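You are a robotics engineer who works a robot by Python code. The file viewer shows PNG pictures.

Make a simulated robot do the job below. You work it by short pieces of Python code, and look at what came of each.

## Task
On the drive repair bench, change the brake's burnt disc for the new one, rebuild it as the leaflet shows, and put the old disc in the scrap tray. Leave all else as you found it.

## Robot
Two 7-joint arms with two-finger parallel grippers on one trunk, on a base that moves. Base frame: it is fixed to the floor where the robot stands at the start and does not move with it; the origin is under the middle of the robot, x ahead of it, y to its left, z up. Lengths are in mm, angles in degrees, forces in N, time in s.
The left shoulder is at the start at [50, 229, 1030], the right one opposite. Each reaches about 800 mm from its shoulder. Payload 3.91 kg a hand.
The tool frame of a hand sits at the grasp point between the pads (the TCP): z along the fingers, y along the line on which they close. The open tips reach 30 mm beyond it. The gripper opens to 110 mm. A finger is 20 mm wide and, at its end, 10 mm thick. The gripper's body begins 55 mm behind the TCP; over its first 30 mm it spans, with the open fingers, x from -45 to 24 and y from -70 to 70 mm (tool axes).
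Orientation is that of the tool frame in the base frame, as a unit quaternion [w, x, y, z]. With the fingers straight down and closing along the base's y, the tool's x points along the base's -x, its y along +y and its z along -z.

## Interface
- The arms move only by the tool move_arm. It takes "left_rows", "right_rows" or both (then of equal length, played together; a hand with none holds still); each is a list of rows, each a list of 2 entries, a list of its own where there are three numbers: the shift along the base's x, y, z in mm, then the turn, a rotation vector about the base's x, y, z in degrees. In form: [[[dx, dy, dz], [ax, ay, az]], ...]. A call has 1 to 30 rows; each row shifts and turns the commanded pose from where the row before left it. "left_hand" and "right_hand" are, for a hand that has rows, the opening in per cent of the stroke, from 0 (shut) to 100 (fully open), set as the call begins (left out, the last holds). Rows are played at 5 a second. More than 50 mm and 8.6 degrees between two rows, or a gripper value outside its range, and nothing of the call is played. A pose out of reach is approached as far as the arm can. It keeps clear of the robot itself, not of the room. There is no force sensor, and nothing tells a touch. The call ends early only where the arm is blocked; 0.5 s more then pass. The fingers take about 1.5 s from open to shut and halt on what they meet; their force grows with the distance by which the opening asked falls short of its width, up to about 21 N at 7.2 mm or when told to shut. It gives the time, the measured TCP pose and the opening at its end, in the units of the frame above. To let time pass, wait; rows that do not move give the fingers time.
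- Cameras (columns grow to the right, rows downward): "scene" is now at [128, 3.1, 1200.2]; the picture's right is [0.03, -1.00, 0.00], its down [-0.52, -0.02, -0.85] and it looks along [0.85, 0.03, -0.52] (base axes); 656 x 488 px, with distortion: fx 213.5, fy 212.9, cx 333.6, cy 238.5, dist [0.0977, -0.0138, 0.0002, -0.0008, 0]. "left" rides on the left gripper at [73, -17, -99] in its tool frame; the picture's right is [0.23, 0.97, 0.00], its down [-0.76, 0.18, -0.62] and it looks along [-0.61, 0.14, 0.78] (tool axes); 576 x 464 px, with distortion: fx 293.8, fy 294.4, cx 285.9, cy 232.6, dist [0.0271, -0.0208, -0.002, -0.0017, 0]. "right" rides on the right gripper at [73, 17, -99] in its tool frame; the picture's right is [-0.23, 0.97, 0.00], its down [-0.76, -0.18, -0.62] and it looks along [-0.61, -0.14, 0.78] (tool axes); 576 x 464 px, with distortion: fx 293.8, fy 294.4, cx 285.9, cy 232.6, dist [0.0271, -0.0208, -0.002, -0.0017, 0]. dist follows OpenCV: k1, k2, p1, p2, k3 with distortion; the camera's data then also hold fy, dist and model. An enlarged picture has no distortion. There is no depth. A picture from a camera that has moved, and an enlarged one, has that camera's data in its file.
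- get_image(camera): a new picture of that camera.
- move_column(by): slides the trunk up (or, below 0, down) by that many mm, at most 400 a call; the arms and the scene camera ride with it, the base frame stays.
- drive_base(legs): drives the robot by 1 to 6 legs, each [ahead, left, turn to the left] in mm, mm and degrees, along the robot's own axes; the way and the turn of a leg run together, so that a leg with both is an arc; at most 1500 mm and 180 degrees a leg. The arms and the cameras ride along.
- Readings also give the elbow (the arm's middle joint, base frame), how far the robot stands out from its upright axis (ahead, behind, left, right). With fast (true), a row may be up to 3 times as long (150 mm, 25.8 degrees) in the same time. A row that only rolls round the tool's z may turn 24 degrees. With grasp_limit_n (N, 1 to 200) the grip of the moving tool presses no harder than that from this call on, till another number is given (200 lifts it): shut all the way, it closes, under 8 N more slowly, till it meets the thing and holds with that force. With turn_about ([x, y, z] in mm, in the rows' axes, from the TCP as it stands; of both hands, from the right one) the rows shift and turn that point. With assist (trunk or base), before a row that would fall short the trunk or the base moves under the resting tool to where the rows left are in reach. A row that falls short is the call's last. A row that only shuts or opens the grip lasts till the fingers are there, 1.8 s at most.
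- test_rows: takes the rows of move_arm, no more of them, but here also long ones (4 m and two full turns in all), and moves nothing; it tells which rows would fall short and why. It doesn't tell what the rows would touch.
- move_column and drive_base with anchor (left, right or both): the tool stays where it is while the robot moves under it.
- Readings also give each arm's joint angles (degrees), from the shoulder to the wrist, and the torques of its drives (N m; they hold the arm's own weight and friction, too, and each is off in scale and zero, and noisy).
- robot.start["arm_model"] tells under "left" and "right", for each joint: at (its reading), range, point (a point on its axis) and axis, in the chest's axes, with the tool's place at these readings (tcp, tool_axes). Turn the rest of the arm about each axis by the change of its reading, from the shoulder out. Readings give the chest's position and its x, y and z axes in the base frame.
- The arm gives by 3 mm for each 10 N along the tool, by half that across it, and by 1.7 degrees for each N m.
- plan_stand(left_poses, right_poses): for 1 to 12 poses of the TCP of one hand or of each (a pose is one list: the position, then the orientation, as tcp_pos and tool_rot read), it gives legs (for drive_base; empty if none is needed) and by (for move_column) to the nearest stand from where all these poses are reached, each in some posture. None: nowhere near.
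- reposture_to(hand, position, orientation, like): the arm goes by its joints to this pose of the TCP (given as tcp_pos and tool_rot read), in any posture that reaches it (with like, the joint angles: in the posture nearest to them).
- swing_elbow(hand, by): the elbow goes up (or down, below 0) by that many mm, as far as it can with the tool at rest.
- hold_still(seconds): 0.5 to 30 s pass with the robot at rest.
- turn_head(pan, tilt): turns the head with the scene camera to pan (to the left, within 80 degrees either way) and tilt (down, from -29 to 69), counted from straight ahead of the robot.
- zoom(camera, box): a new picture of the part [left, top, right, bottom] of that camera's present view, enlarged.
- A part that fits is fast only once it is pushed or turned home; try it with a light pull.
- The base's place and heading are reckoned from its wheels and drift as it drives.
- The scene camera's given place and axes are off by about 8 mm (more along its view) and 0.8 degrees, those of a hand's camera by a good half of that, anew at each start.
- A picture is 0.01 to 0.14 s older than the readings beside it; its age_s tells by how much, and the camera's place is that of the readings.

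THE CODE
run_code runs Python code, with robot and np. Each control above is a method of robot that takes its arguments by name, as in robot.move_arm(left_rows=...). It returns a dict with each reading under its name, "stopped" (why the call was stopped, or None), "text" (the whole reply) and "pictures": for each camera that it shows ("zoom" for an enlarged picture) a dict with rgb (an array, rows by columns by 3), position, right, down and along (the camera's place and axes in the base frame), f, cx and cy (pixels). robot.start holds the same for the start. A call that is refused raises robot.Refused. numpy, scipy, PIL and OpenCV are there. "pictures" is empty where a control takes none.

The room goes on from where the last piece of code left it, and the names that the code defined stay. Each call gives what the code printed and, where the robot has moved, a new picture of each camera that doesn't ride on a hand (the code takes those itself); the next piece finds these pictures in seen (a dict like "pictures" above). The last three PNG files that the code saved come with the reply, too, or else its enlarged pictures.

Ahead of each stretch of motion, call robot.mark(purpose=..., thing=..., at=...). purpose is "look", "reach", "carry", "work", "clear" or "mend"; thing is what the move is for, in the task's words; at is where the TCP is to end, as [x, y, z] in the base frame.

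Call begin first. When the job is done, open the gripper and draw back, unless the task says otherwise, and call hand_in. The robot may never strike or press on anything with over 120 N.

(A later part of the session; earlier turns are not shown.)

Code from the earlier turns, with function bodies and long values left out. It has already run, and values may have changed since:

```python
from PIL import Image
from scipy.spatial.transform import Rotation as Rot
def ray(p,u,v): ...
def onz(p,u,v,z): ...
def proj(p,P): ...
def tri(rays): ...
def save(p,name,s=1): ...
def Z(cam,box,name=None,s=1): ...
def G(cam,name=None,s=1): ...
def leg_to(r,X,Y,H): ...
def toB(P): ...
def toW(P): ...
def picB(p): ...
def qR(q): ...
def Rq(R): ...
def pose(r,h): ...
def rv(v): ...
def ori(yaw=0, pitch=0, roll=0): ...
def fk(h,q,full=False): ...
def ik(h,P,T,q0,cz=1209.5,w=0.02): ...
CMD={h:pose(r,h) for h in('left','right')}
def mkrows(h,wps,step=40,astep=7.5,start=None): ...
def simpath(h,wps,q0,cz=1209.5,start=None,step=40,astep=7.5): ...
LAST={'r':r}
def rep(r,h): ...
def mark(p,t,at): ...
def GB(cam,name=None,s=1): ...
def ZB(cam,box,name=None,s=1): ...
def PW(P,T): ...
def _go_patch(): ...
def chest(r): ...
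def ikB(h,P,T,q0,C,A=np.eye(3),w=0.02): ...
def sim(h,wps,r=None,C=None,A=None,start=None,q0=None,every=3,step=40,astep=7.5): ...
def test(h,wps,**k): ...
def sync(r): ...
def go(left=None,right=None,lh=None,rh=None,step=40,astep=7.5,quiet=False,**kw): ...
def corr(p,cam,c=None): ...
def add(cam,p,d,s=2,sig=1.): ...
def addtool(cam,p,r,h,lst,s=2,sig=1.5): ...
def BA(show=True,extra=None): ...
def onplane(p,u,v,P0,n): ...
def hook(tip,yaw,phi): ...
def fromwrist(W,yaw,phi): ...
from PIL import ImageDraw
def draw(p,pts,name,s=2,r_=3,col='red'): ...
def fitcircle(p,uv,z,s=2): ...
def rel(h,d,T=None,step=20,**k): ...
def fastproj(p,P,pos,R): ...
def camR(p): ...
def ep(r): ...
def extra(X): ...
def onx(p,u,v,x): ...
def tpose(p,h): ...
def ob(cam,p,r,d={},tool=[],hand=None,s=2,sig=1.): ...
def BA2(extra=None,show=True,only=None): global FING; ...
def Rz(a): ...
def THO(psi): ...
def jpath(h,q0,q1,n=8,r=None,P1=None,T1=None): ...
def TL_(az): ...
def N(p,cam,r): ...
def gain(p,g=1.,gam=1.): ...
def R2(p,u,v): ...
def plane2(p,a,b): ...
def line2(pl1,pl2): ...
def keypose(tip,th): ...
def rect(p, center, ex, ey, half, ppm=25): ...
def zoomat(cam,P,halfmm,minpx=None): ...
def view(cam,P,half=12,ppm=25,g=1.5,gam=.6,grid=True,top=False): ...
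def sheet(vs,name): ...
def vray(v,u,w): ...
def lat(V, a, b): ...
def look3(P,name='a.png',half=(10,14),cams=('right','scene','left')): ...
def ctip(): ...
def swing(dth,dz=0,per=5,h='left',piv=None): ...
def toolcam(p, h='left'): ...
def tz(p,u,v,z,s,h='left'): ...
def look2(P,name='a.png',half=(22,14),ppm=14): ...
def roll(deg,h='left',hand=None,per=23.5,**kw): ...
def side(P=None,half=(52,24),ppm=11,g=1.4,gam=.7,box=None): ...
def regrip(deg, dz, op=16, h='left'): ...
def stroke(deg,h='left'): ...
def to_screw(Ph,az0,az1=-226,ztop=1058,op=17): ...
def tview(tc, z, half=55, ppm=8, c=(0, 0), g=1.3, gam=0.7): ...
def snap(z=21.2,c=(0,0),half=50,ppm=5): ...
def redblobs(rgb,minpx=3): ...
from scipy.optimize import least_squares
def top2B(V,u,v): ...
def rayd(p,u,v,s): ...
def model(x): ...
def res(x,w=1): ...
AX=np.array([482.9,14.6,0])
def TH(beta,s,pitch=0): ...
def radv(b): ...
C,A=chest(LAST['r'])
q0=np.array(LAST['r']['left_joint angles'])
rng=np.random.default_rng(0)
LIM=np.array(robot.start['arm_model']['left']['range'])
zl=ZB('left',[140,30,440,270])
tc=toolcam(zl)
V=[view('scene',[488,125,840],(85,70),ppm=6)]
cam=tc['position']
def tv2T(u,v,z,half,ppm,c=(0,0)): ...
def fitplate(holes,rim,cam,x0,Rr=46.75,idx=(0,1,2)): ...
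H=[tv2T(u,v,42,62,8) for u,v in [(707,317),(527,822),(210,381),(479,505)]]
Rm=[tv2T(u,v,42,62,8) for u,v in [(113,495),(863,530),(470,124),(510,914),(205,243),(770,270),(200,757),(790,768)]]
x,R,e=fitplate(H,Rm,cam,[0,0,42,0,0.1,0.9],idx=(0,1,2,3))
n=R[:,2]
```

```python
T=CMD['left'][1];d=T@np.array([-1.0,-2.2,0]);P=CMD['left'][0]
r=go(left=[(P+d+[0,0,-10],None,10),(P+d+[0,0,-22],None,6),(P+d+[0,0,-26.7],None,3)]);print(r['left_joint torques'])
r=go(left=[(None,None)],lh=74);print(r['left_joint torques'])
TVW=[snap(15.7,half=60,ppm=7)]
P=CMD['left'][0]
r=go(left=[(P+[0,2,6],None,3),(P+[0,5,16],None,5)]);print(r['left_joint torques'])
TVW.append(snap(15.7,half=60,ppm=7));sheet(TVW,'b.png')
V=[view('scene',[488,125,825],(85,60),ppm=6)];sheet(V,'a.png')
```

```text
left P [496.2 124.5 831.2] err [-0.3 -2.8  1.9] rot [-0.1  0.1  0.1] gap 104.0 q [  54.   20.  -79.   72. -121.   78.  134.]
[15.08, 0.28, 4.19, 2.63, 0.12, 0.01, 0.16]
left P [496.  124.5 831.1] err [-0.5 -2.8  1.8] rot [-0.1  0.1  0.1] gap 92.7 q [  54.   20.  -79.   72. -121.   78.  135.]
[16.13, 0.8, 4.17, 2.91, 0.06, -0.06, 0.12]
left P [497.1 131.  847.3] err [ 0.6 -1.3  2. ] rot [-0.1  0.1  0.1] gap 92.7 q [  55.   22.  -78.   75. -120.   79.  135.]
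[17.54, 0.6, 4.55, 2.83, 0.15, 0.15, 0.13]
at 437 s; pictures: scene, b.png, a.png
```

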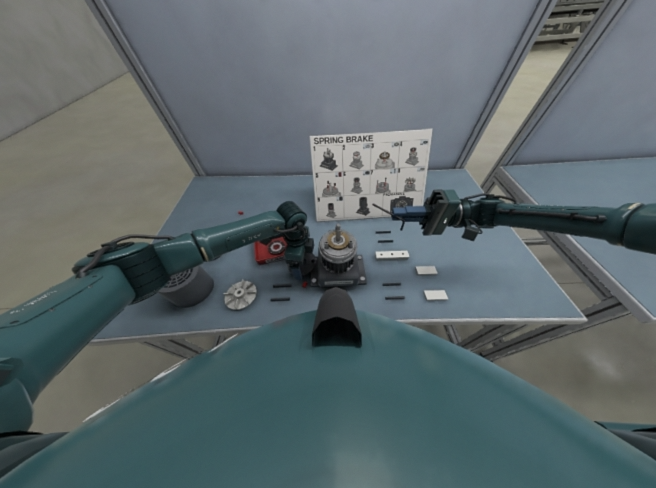

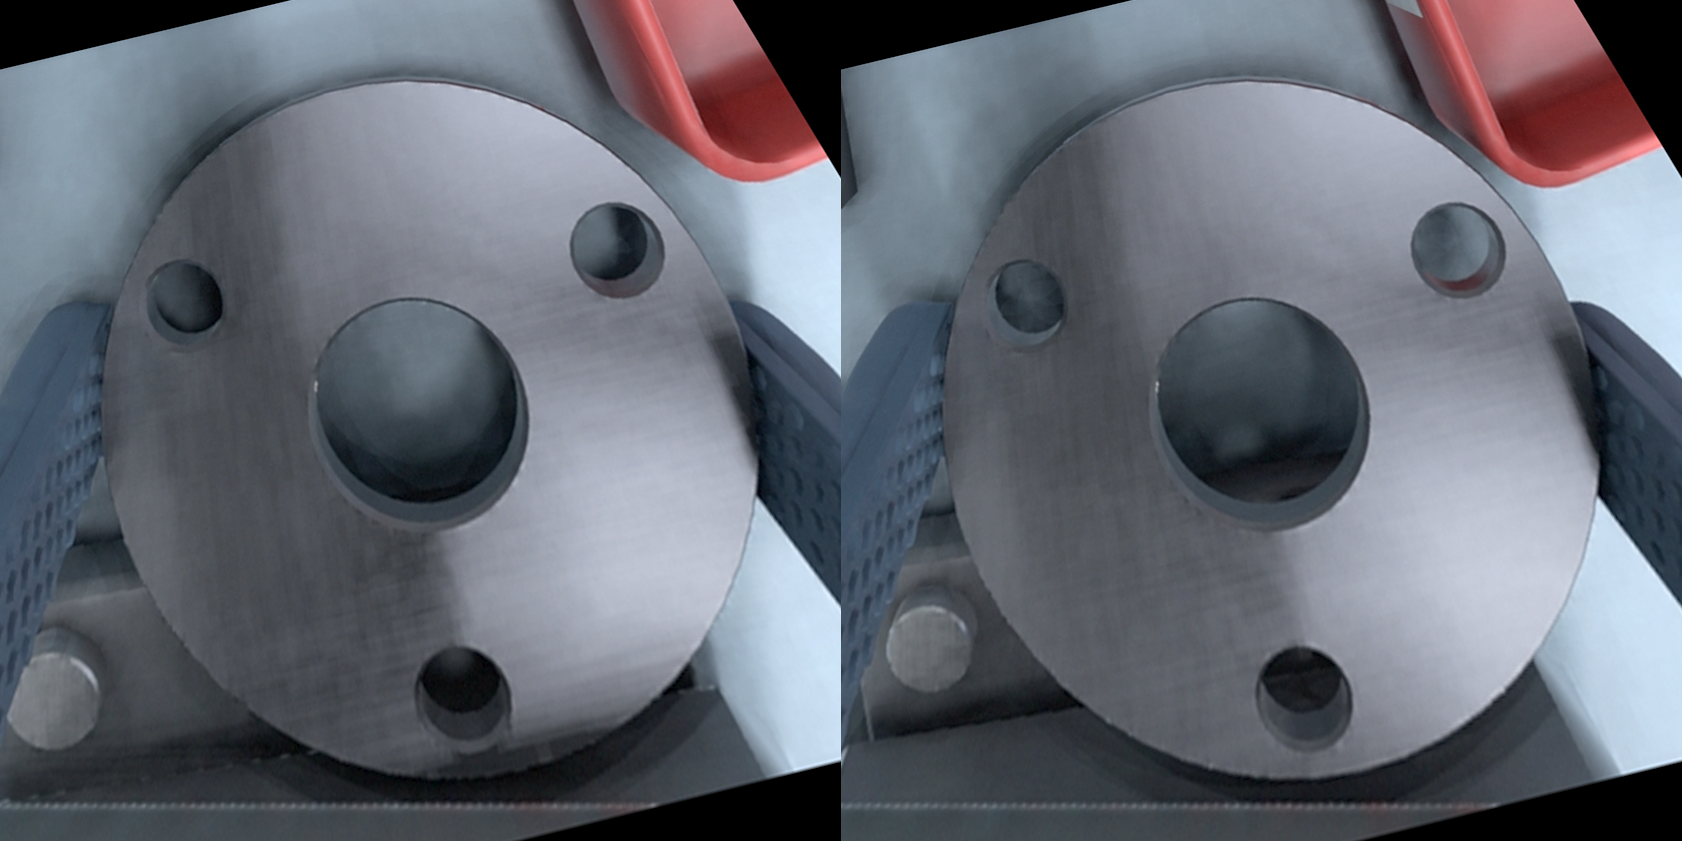

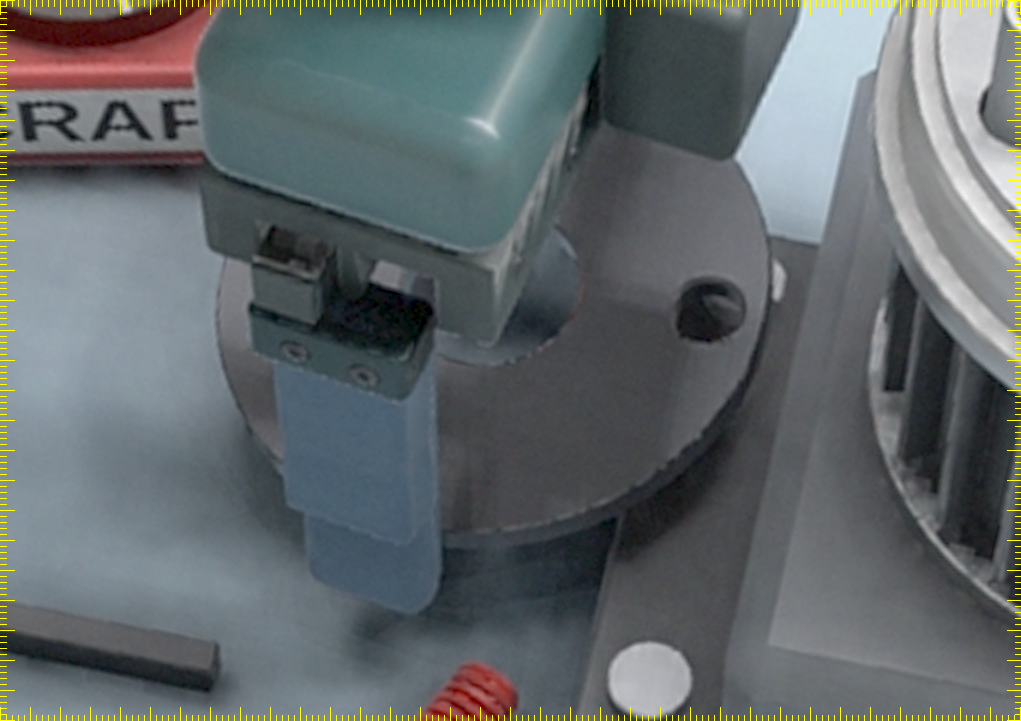

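```python
P=CMD['left'][0]
r=go(left=[(P+[0,2,20],None,10),(P+[0,4,80],None,15)]);print(r['left_joint torques'])
TVW=[TVW[-1],snap(15.7,half=60,ppm=7)];sheet(TVW,'b.png')
V=[view('scene',[488,125,835],(85,70),ppm=6)];sheet(V,'a.png')
```

```text
left P [496.7 134.5 928.1] err [ 0.2 -1.8  2.8] rot [-0.1  0.2  0.1] gap 92.7 q [  61.   26.  -75.   85. -116.   89.  139.]
[17.25, 1.03, 5.35, 2.27, 0.12, -0.13, -0.01]
at 439 s; pictures: scene, b.png, a.png
```

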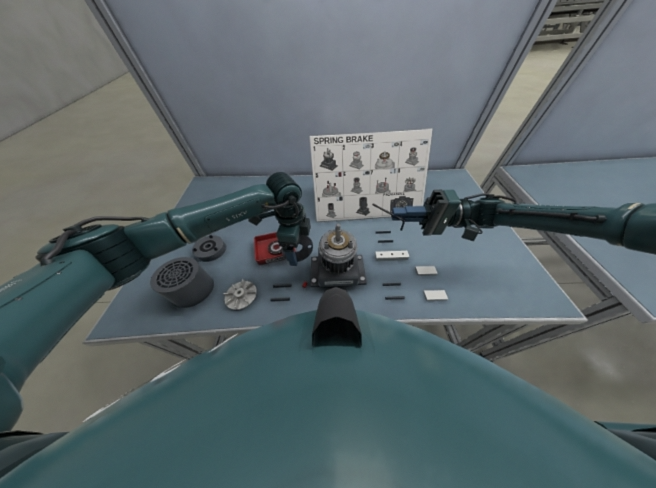

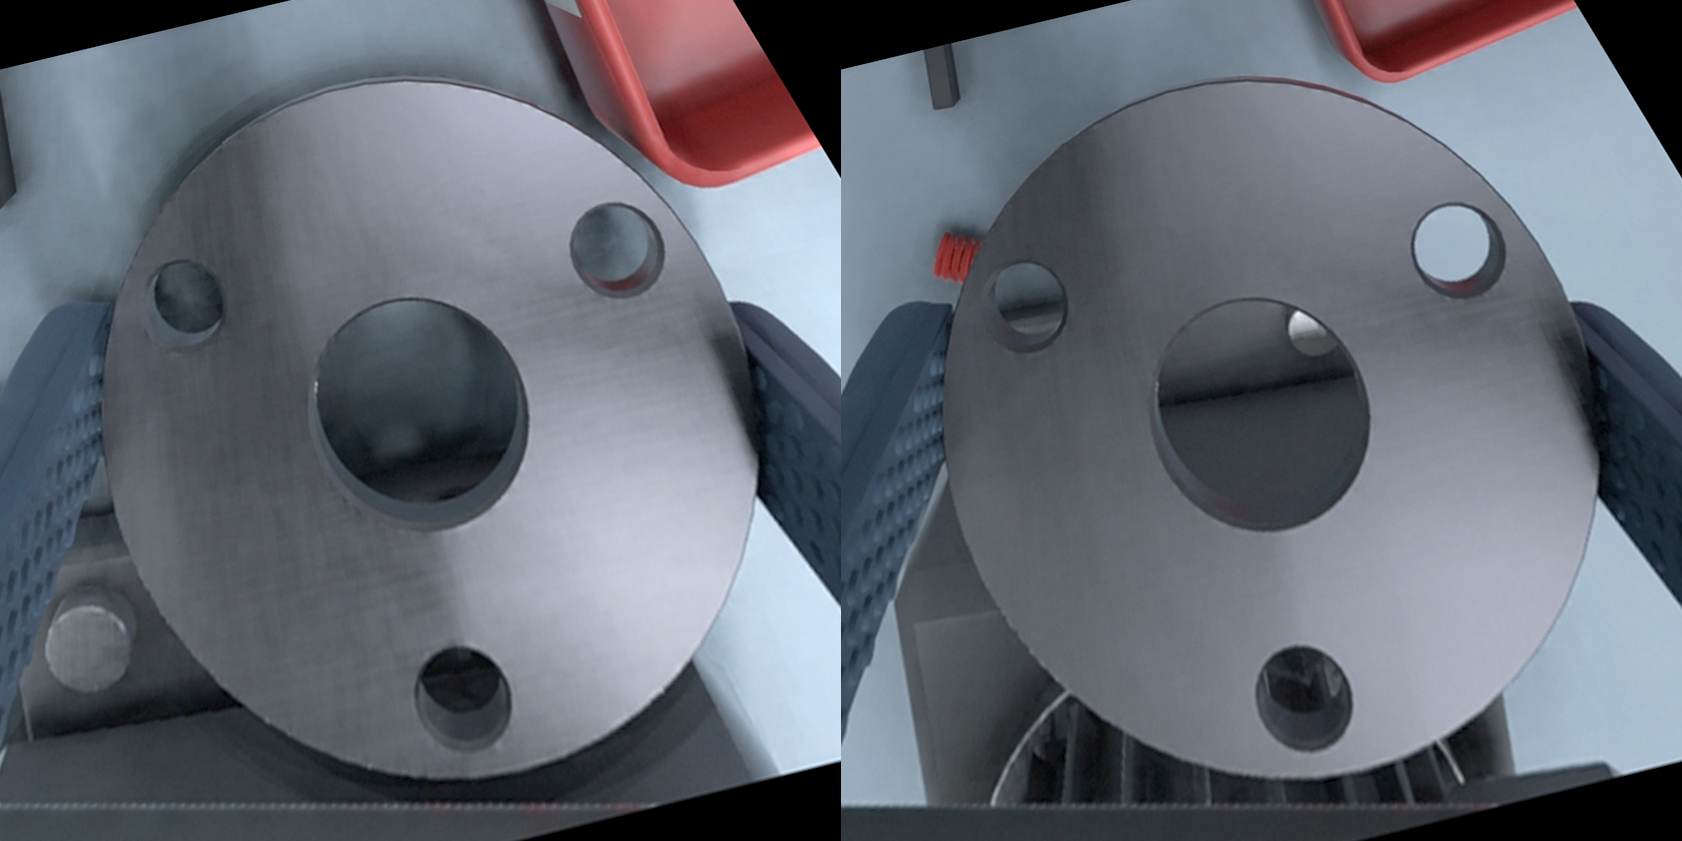

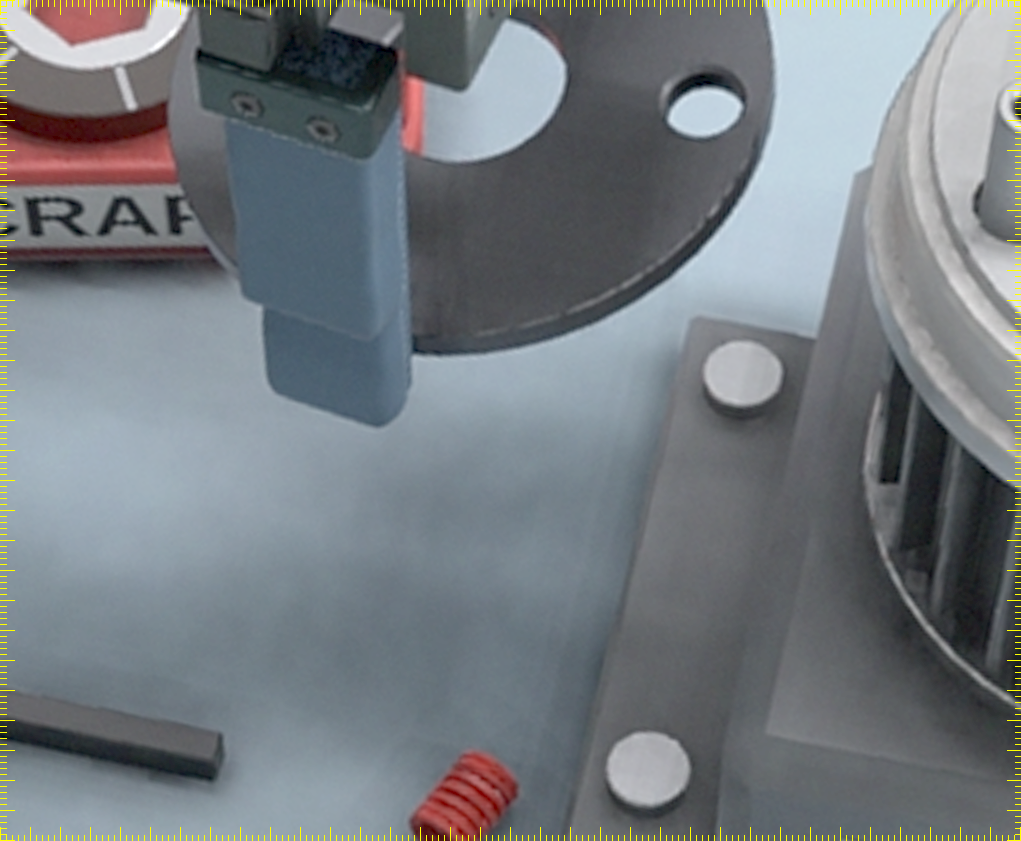

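```python
H=[tv2T(u-841,v,15.7,60,7) for u,v in [(1458,250),(1304,700),(1027,305),(1260,413)]]
Rm=[tv2T(u-841,v,15.7,60,7) for u,v in [(944,420),(1599,470),(1250,82),(1295,778),(1030,178),(1510,210),(1040,665),(1520,672)]]
x,Rpl,e=fitplate(H,Rm,cam,[0,0,16,0,0.1,0.9],idx=(0,1,2,3));print(x[:3],np.degrees(x[3:]),Rpl[:,2].round(3),e.round(2))
cpl=x[:3].copy()
def platepose(C_top,hole_az):
    Tp=TL_(hole_az)            # plate frame: x toward a hole, z down
    T=Tp@Rpl.T;return np.array(C_top,float)-T@cpl,T
OFFL=np.array([0.5,2.4,-2.0])   # command minus true, left hand at the motor
Pa,Ta=platepose(np.array([482.9,14.6,1046])+OFFL,36);print(Pa,Ta.round(2))
test('left',[([497,136,1062],Ta),(Pa,Ta),(Pa-[0,0,64.5],Ta)])
r=go(left=[([497,140,960],None,17),([497,136,Pa[2]],Ta,20)],astep=3);print(r['left_joint torques'])
TVW=[TVW[-1],snap(15.7,half=60,ppm=7)];sheet(TVW,'b.png')
V=[view('right',[497,134,1040],(60,25),ppm=10)];sheet(V,'a.png')
```

```text
[ 0.3 -0.  16.9] [-5.  -7.5 51.3] [-0.1  0.1  1. ] [ 0.1 -0.1 -0.1  0.1  0.1  0.   0.   0.1 -0.1  0.2 -0.  -0.2  0.1 -0.2
  0.1 -0.1]
[ 484.8   14.4 1060.7] [[ 0.1  1.  -0.1]
 [ 1.  -0.   0.1]
 [ 0.1 -0.1 -1. ]]
every row is in reach
left P [ 496.9  133.1 1062.9] err [-0.1 -2.9  2.2] rot [-0.5 -0.2  0.2] gap 92.7 q [ 80.  24. -79.  86. -99. 105. 148.]
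[17.73, 1.15, 5.81, 1.02, 0.0, 0.09, 0.03]
at 441 s; pictures: scene, b.png, a.png
```

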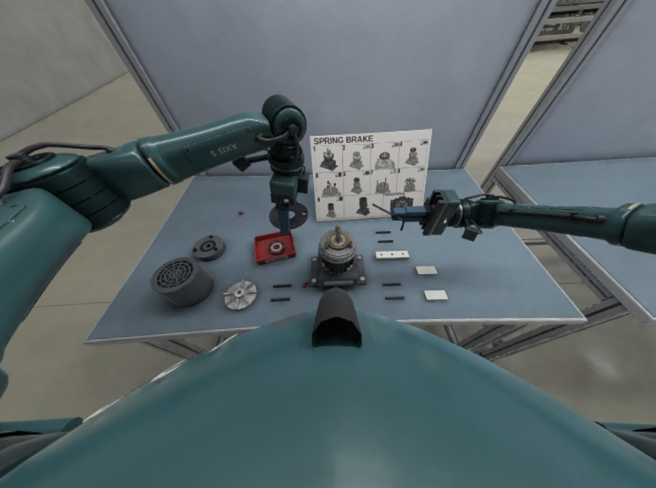

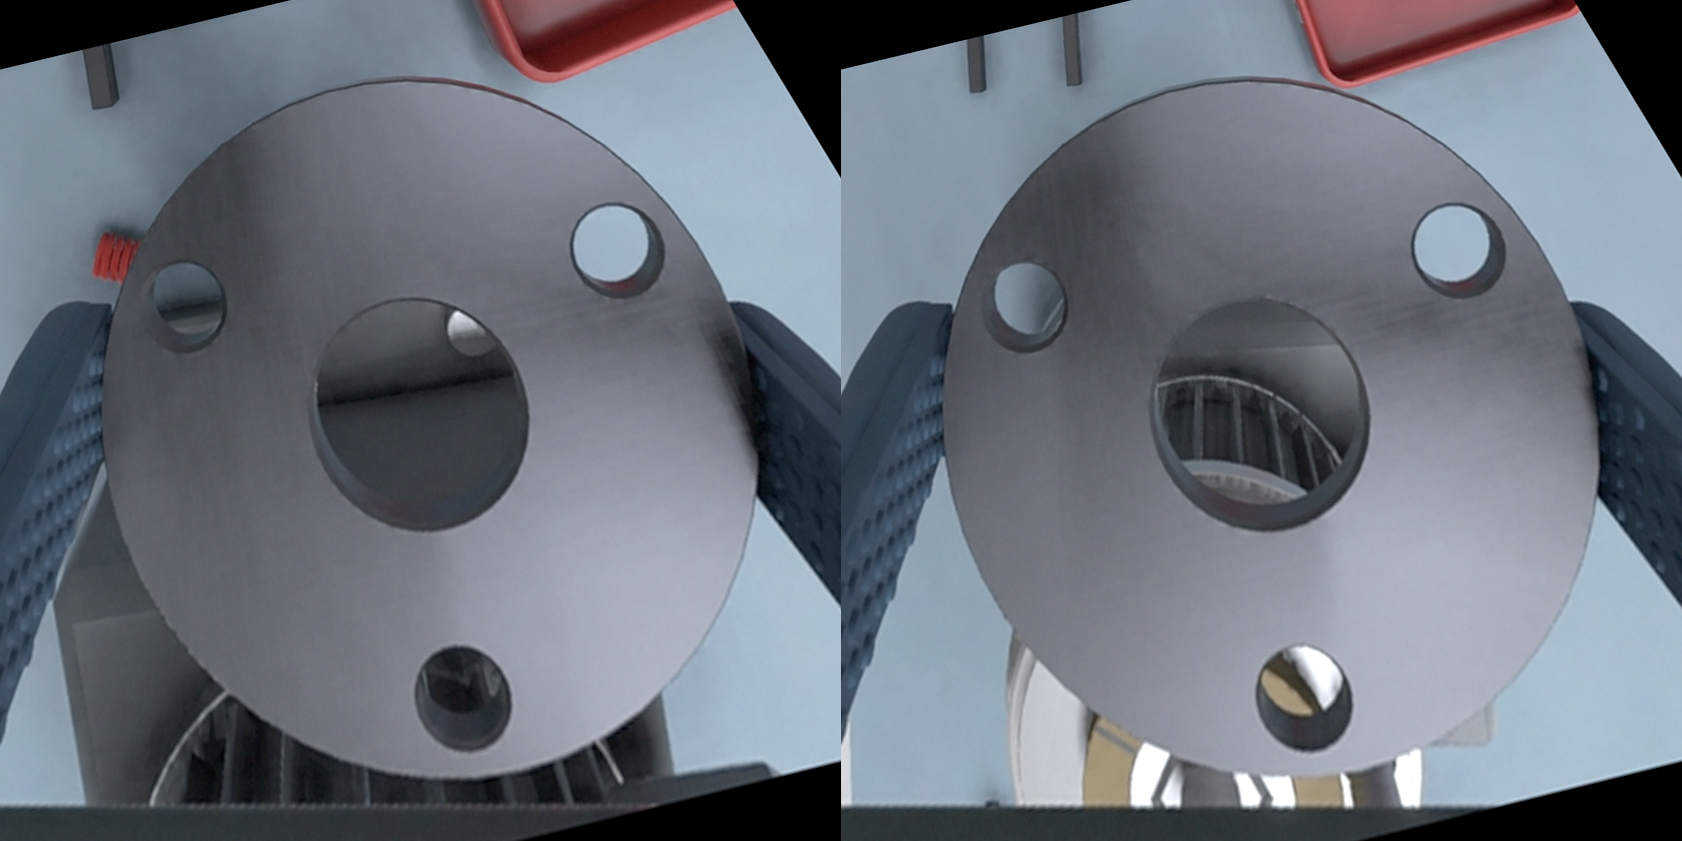

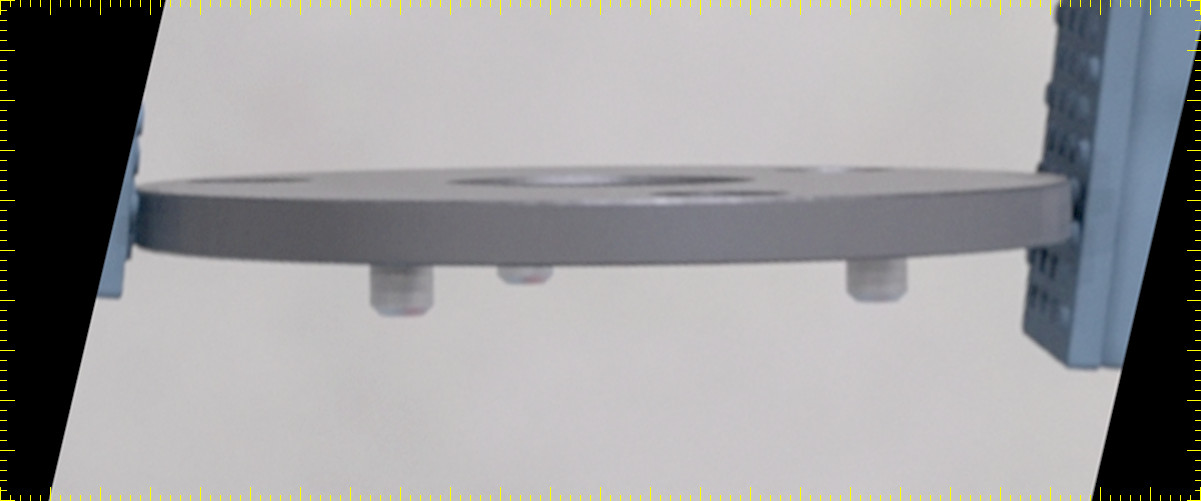

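```python
r=go(left=[([495,120,Pa[2]],None,8),(Pa+[1,10,0],None,16),(Pa,None,6),(Pa-[0,0,8],None,8)]);print(r['left_joint torques'])
TVW=[snap(15.7,half=60,ppm=7)];sheet(TVW,'b.png')
V=[view('right',[483,15,1025],(55,22),ppm=8),view('scene',[483,15,1025],(55,35),ppm=8)];sheet(V,'a.png')
```

```text
left P [ 485.4   12.8 1054.2] err [ 0.6 -1.6  1.5] rot [-0.1 -0.1  0.2] gap 92.7 q [ 82.   4. -84.  73. -98. 102. 155.]
[17.89, 0.12, 5.54, 1.58, 0.13, 0.22, 0.17]
at 444 s; pictures: scene, b.png, a.png
```

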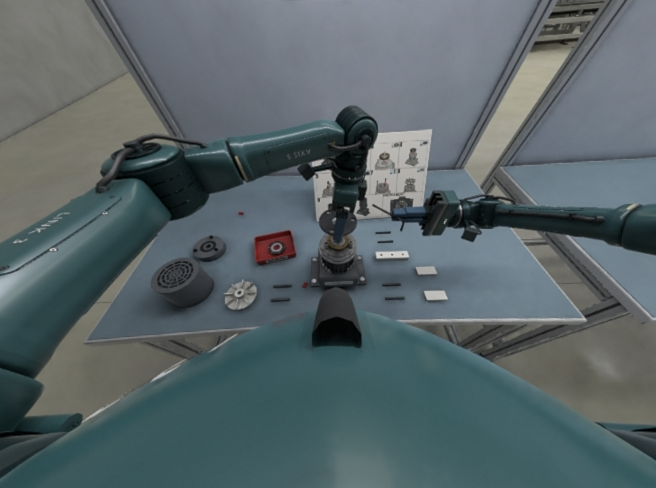

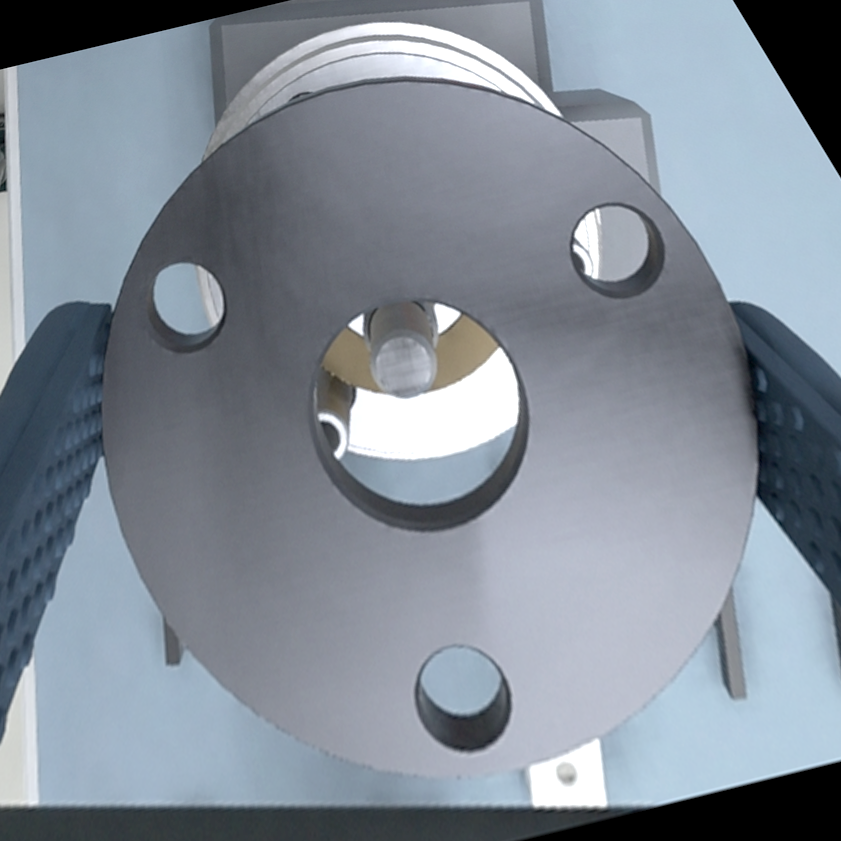

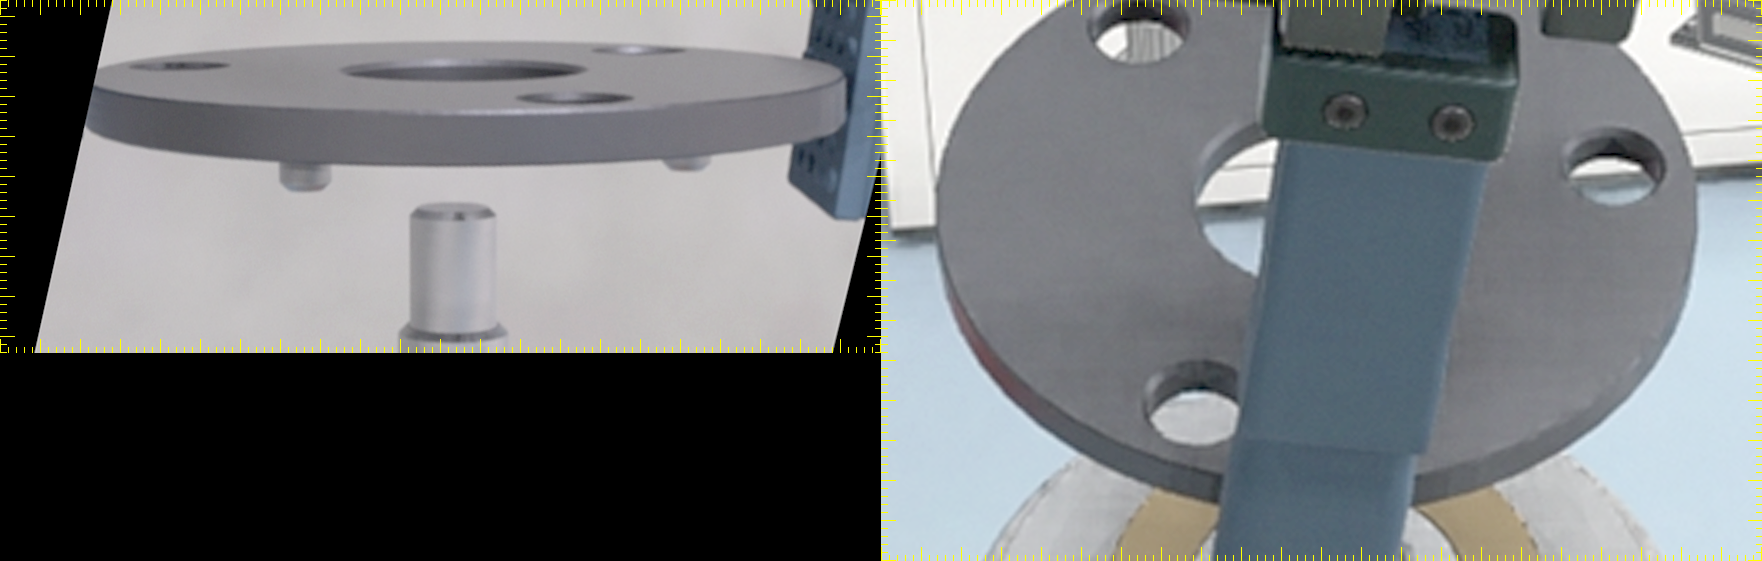

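```python
P=CMD['left'][0]+[-1.3,-0.6,0]
r=go(left=[(P-[0,0,10],None,10),(P-[0,0,45],None,12),(P-[0,0,54],None,5)]);print(r['left_joint torques'])
V=[view('right',[483,15,975],(55,22),ppm=12)];sheet(V,'a.png')
```

```text
left P [ 485.2   11.2 1000.6] err [ 1.7 -2.6  1.9] rot [-0.1 -0.1  0.2] gap 92.7 q [  78.    4.  -87.   71. -101.   97.  154.]
[18.53, -0.95, 5.85, 1.39, 0.18, 0.25, 0.02]
at 446 s; pictures: scene, a.png
```

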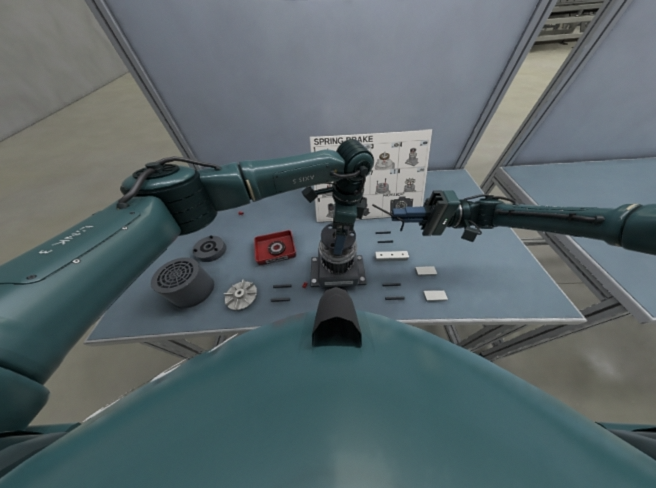

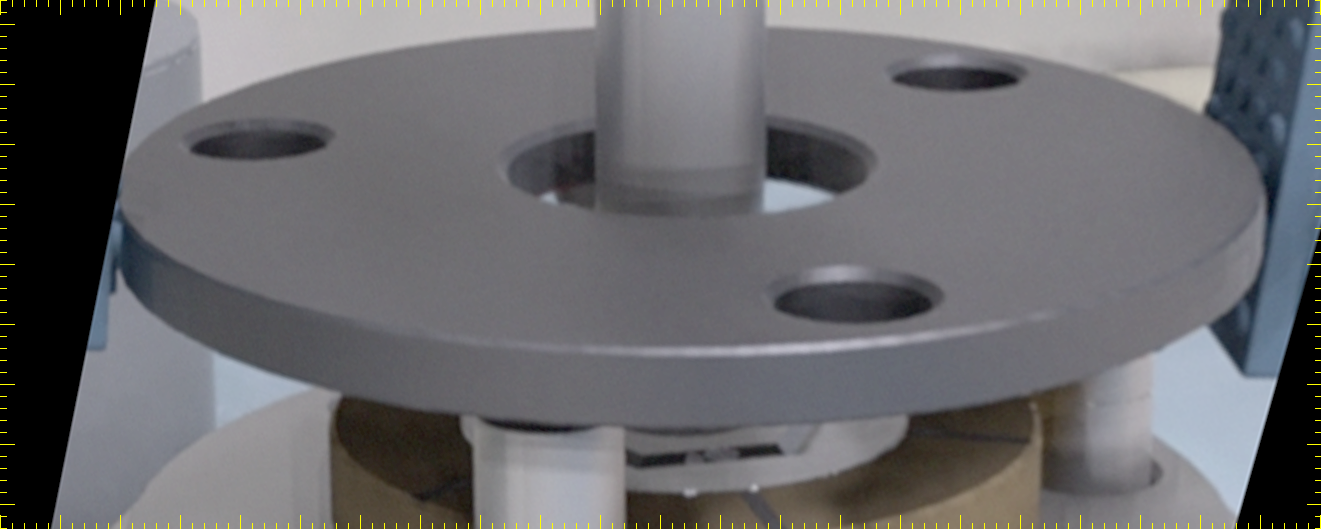

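```python
r=rel('left',[-0.5,0,-3.0],step=1.6);print(r['left_joint torques'])
r=go(left=[(None,None)],lh=100)
V=[view('right',[483,15,975],(55,22),ppm=8),view('scene',[483,15,981.4],55,ppm=8,top=True)];sheet(V,'a.png')
beta=80
def SP(r_,z,beta): return AX+r_*radv(beta)+[0,0,z]+OFFL
W1=[([495,105,1003],None),(SP(125,990,beta),TH(beta,-1)),(SP(90,978.5,beta),TH(beta,-1)),(SP(62,978.5,beta),TH(beta,-1))]
test('left',W1);sim('left',W1);
test('left',W1+[(SP(62,1035,beta),None),(SP(62,1080,beta),None),(SP(62,1080,beta),rv(-radv(beta)*90)@TH(beta,-1)),(SP(62,1080,beta),TH(beta,1)),(SP(62,968,beta),None)])
```

```text
left P [484.   10.3 998.4] err [ 1.  -3.6  2.7] rot [ 0.  -0.2  0.1] gap 92.7 q [  77.    4.  -87.   71. -101.   97.  154.]
[16.97, -0.14, 5.05, 1.15, 0.24, 0.22, 0.05]
left P [484.6  11.8 996.4] err [ 1.7 -2.   0.7] rot [-0.1 -0.1  0.1] gap 109.8 q [  77.    4.  -87.   71. -102.   96.  154.]
every row is in reach
0 [487.  44. 998.] [  77.    9.  -87.   75. -101.   97.  153.] e 0.0 elb [ 362.  284. 1202.] wr [ 502.   19. 1186.]
3 [ 496.  107. 1002.] [ 76.  20. -84.  78. -97.  96. 149.] e 0.0 elb [ 350.  340. 1201.] wr [ 526.   96. 1189.]
6 [498. 114. 999.] [ 72.  22. -77.  69. -84.  96. 150.] e 0.0 elb [ 341.  352. 1181.] wr [ 566.  152. 1172.]
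9 [499. 120. 996.] [ 66.  24. -70.  61. -73.  96. 152.] e 0.0 elb [ 329.  361. 1158.] wr [ 588.  210. 1139.]
12 [501. 127. 994.] [ 60.  26. -64.  55. -61.  94. 155.] e 0.0 elb [ 313.  370. 1133.] wr [ 591.  263. 1092.]
15 [503. 134. 991.] [ 52.  27. -57.  53. -49.  91. 160.] e 0.0 elb [ 290.  381. 1104.] wr [ 573.  303. 1040.]
18 [505. 140. 988.] [ 43.  29. -50.  55. -38.  84. 166.] e 0.0 elb [ 257.  391. 1073.] wr [538. 327. 988.]
20 [494.  78. 976.] [ 41.  25. -52.  59. -40.  77. 166.] e 0.0 elb [ 257.  368. 1059.] wr [527. 265. 976.]
every row is in reach
at 447 s; pictures: scene, a.png
```

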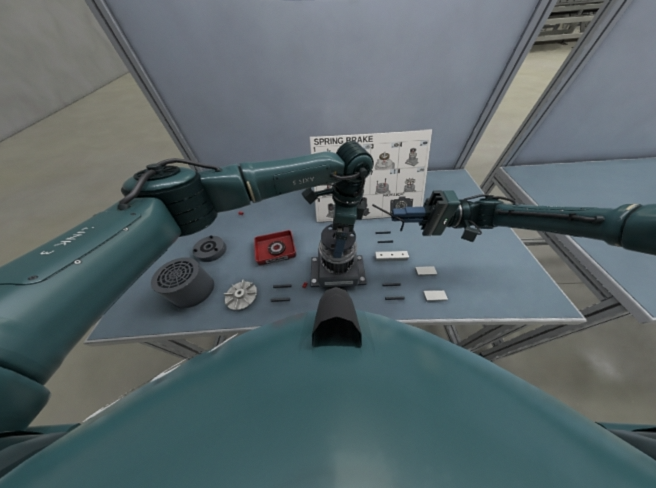

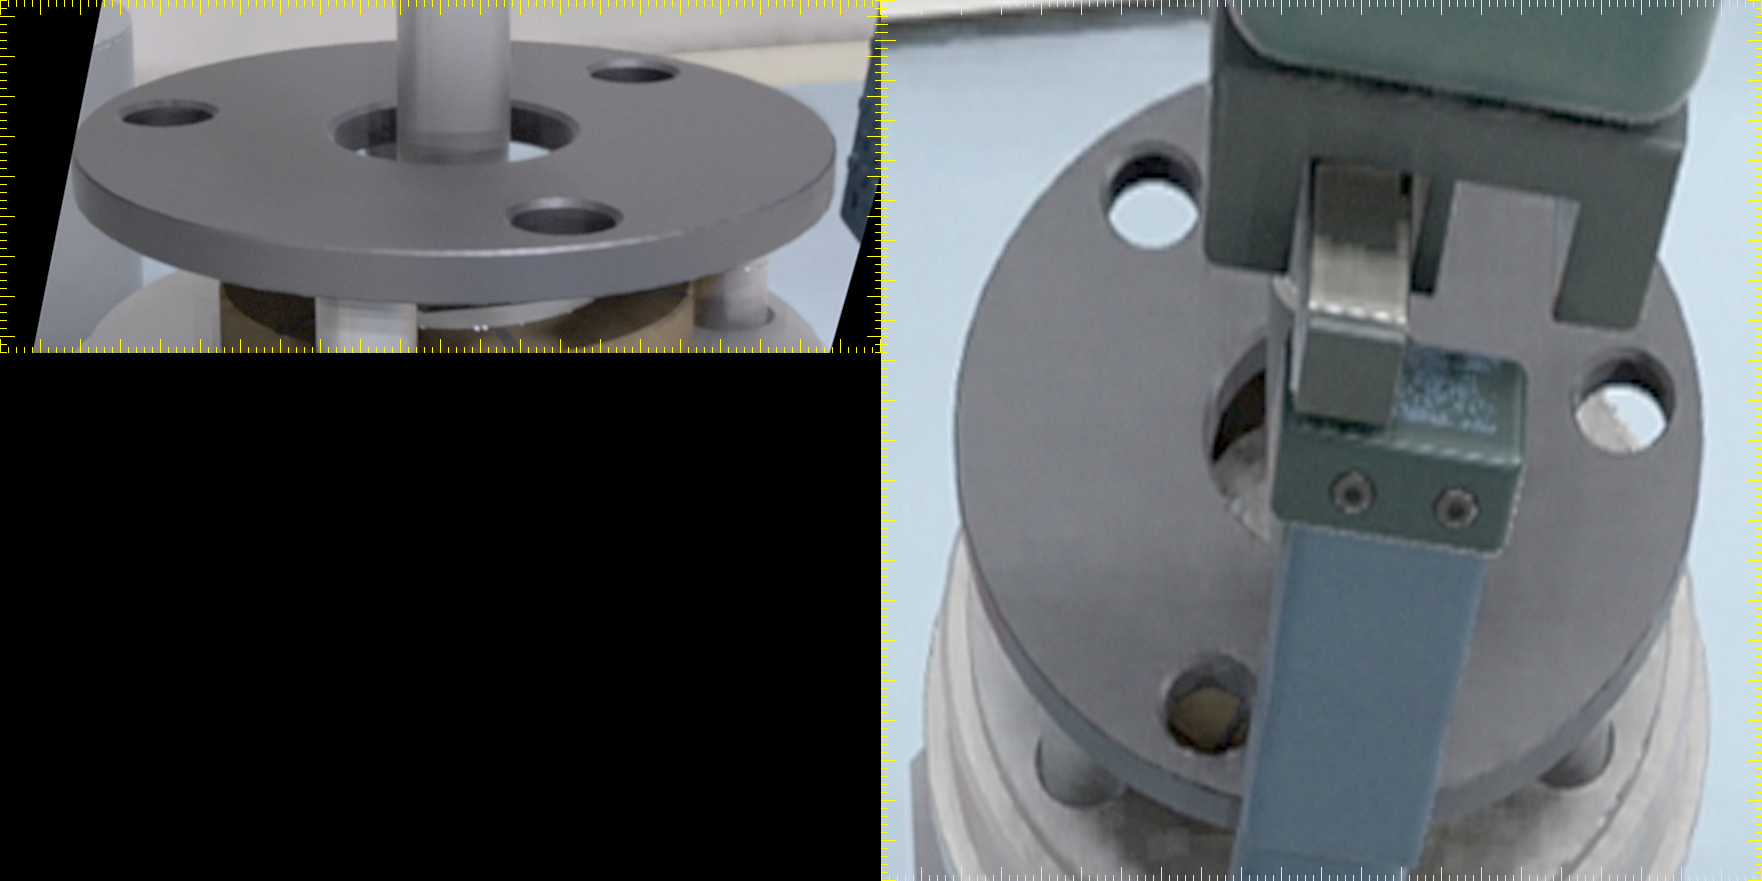

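```python
mark('mend','armature plate',SP(62,978.5,beta))
go(left=[([487,98,999],None,30)],quiet=True)
r=go(left=[(SP(120,984,beta),TH(beta,-1)),(SP(84,978.5,beta),None,14)],lh=15,astep=8)
V=[view('right',[490,55,978],(45,25),ppm=10),view('scene',[490,55,978],(50,35),ppm=10)];sheet(V,'a.png')
g=GB('left','b.png',1.6)
```

```text
left P [498.7  97.7 980.8] err [ 0.7 -2.   4.3] rot [0.2 0.1 0. ] gap 16.3 q [ 41.  27. -52.  58. -39.  78. 166.]
at 452 s; pictures: scene, a.png, b.png
```

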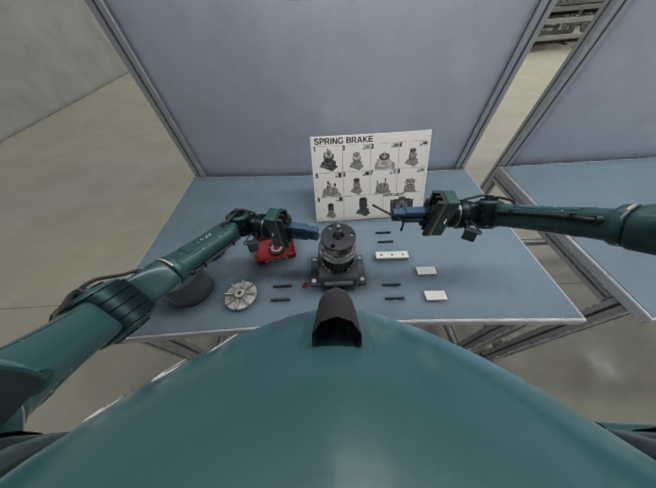

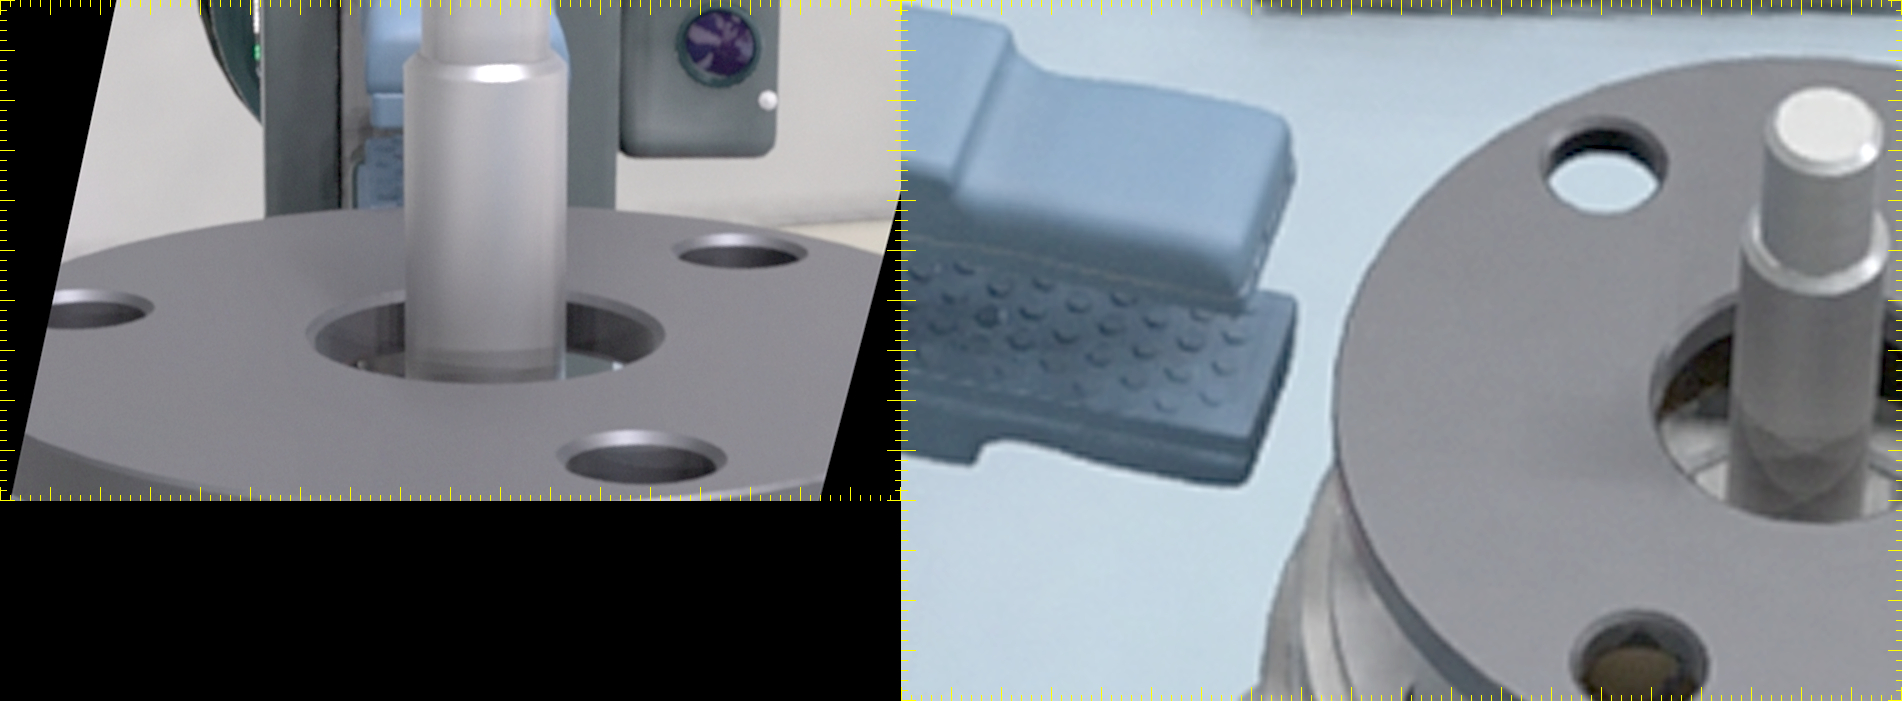

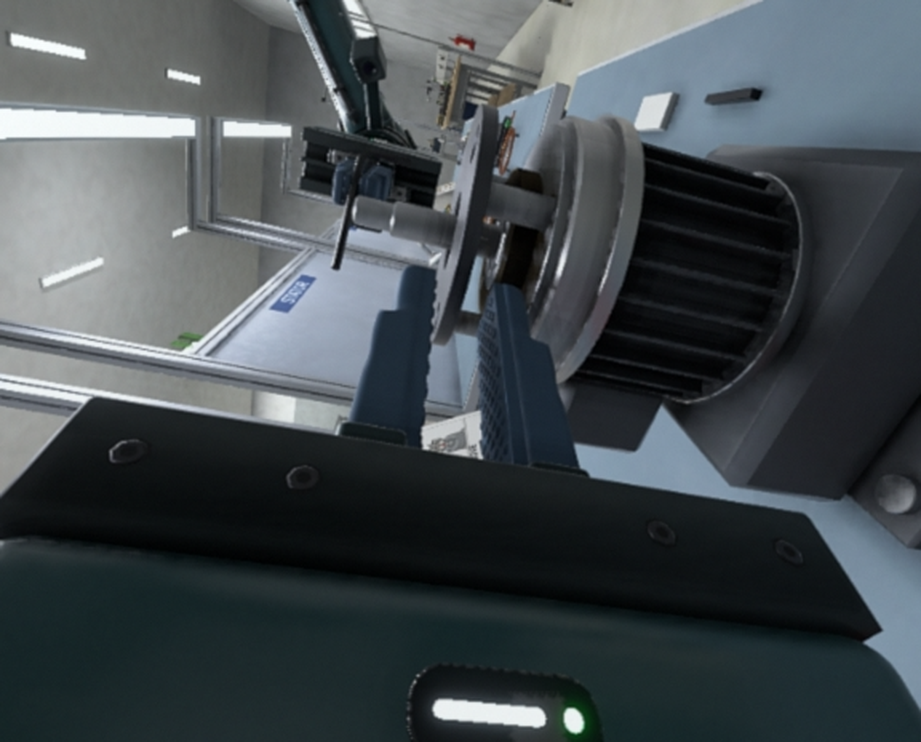

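```python
zl=ZB('left',[220,50,400,230]);tc=toolcam(zl)
def overlay(p,curves,name,s=2,g=1.5,gam=.7):
    im=Image.fromarray((np.clip(p['rgb']/255.*g,0,1)**gam*255).astype(np.uint8));im=im.resize((int(im.width*s),int(im.height*s)),Image.LANCZOS);d=ImageDraw.Draw(im)
    for c,col in curves:
        for u,v in proj(p,c)*s+(s-1)/2: d.ellipse([u-1,v-1,u+1,v+1],fill=col)
    im.save(name)
def circ(c,r,e1,e2,n=90): a=np.linspace(0,2*np.pi,n,endpoint=False);return np.array(c)+r*(np.outer(np.cos(a),e1)+np.outer(np.sin(a),e2))
ex_,ey_,ez_=np.eye(3)
cur=[(circ([0,y,84],46.75,ex_,ez_),'yellow') for y in(-2.85,2.85)]+[(np.array([[x_,y_,30] for x_ in np.linspace(-10,10,11) for y_ in(-8.6,8.6)]),'red'),(np.array([[0,y_,84] for y_ in np.arange(-45,20,2.)]),'lime')]
overlay(tc,cur,'a.png')
```

```text
at 452 s; pictures: a.png
```

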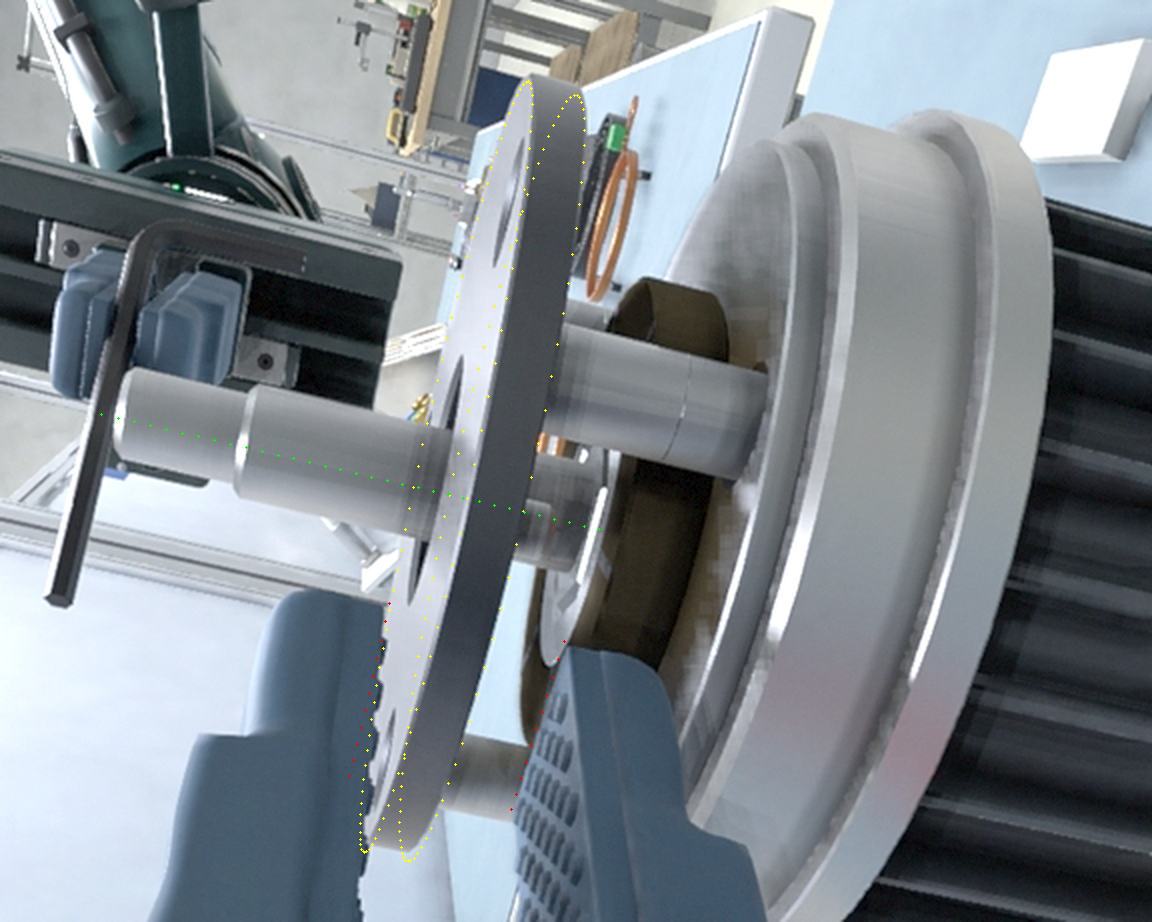

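```python
T=CMD['left'][1]
r=rel('left',T@np.array([0.7,0.2,21]),step=7)
r=go(left=[(None,None)],lh=0);print(r['left_joint torques'])
r=rel('left',[0,0,8],step=4);print(r['left_joint torques'])
zl=ZB('left',[220,50,400,230]);tc=toolcam(zl)
cur=[(circ([0,y,63],46.75,ex_,ez_),'yellow') for y in(-2.85,2.85)]+[(np.array([[0,y_,63] for y_ in np.arange(-45,20,2.)]),'lime')]
overlay(tc,cur,'b.png')
V=[view('right',[483,15,985],(55,22),ppm=8),view('scene',[483,25,989.4],60,ppm=8,top=True)];sheet(V,'a.png')
```

```text
left P [494.2  76.  977.8] err [ 0.6 -3.2  1.5] rot [0.2 0.1 0.2] gap 16.3 q [ 41.  25. -53.  59. -39.  76. 167.]
left P [496.3  76.5 979.3] err [ 2.6 -2.7  3. ] rot [ 0.2  0.1 -0. ] gap 5.6 q [ 41.  25. -53.  59. -39.  76. 167.]
[13.15, 2.3, 2.74, 3.35, 0.61, 0.01, 0.08]
left P [493.2  77.  984.8] err [-0.4 -2.2  0.5] rot [ 0.4  0.2 -0.1] gap 5.6 q [ 41.  26. -53.  61. -39.  75. 168.]
[16.3, 1.97, 4.45, 4.28, 1.84, 0.49, 0.08]
at 455 s; pictures: scene, b.png, a.png
```

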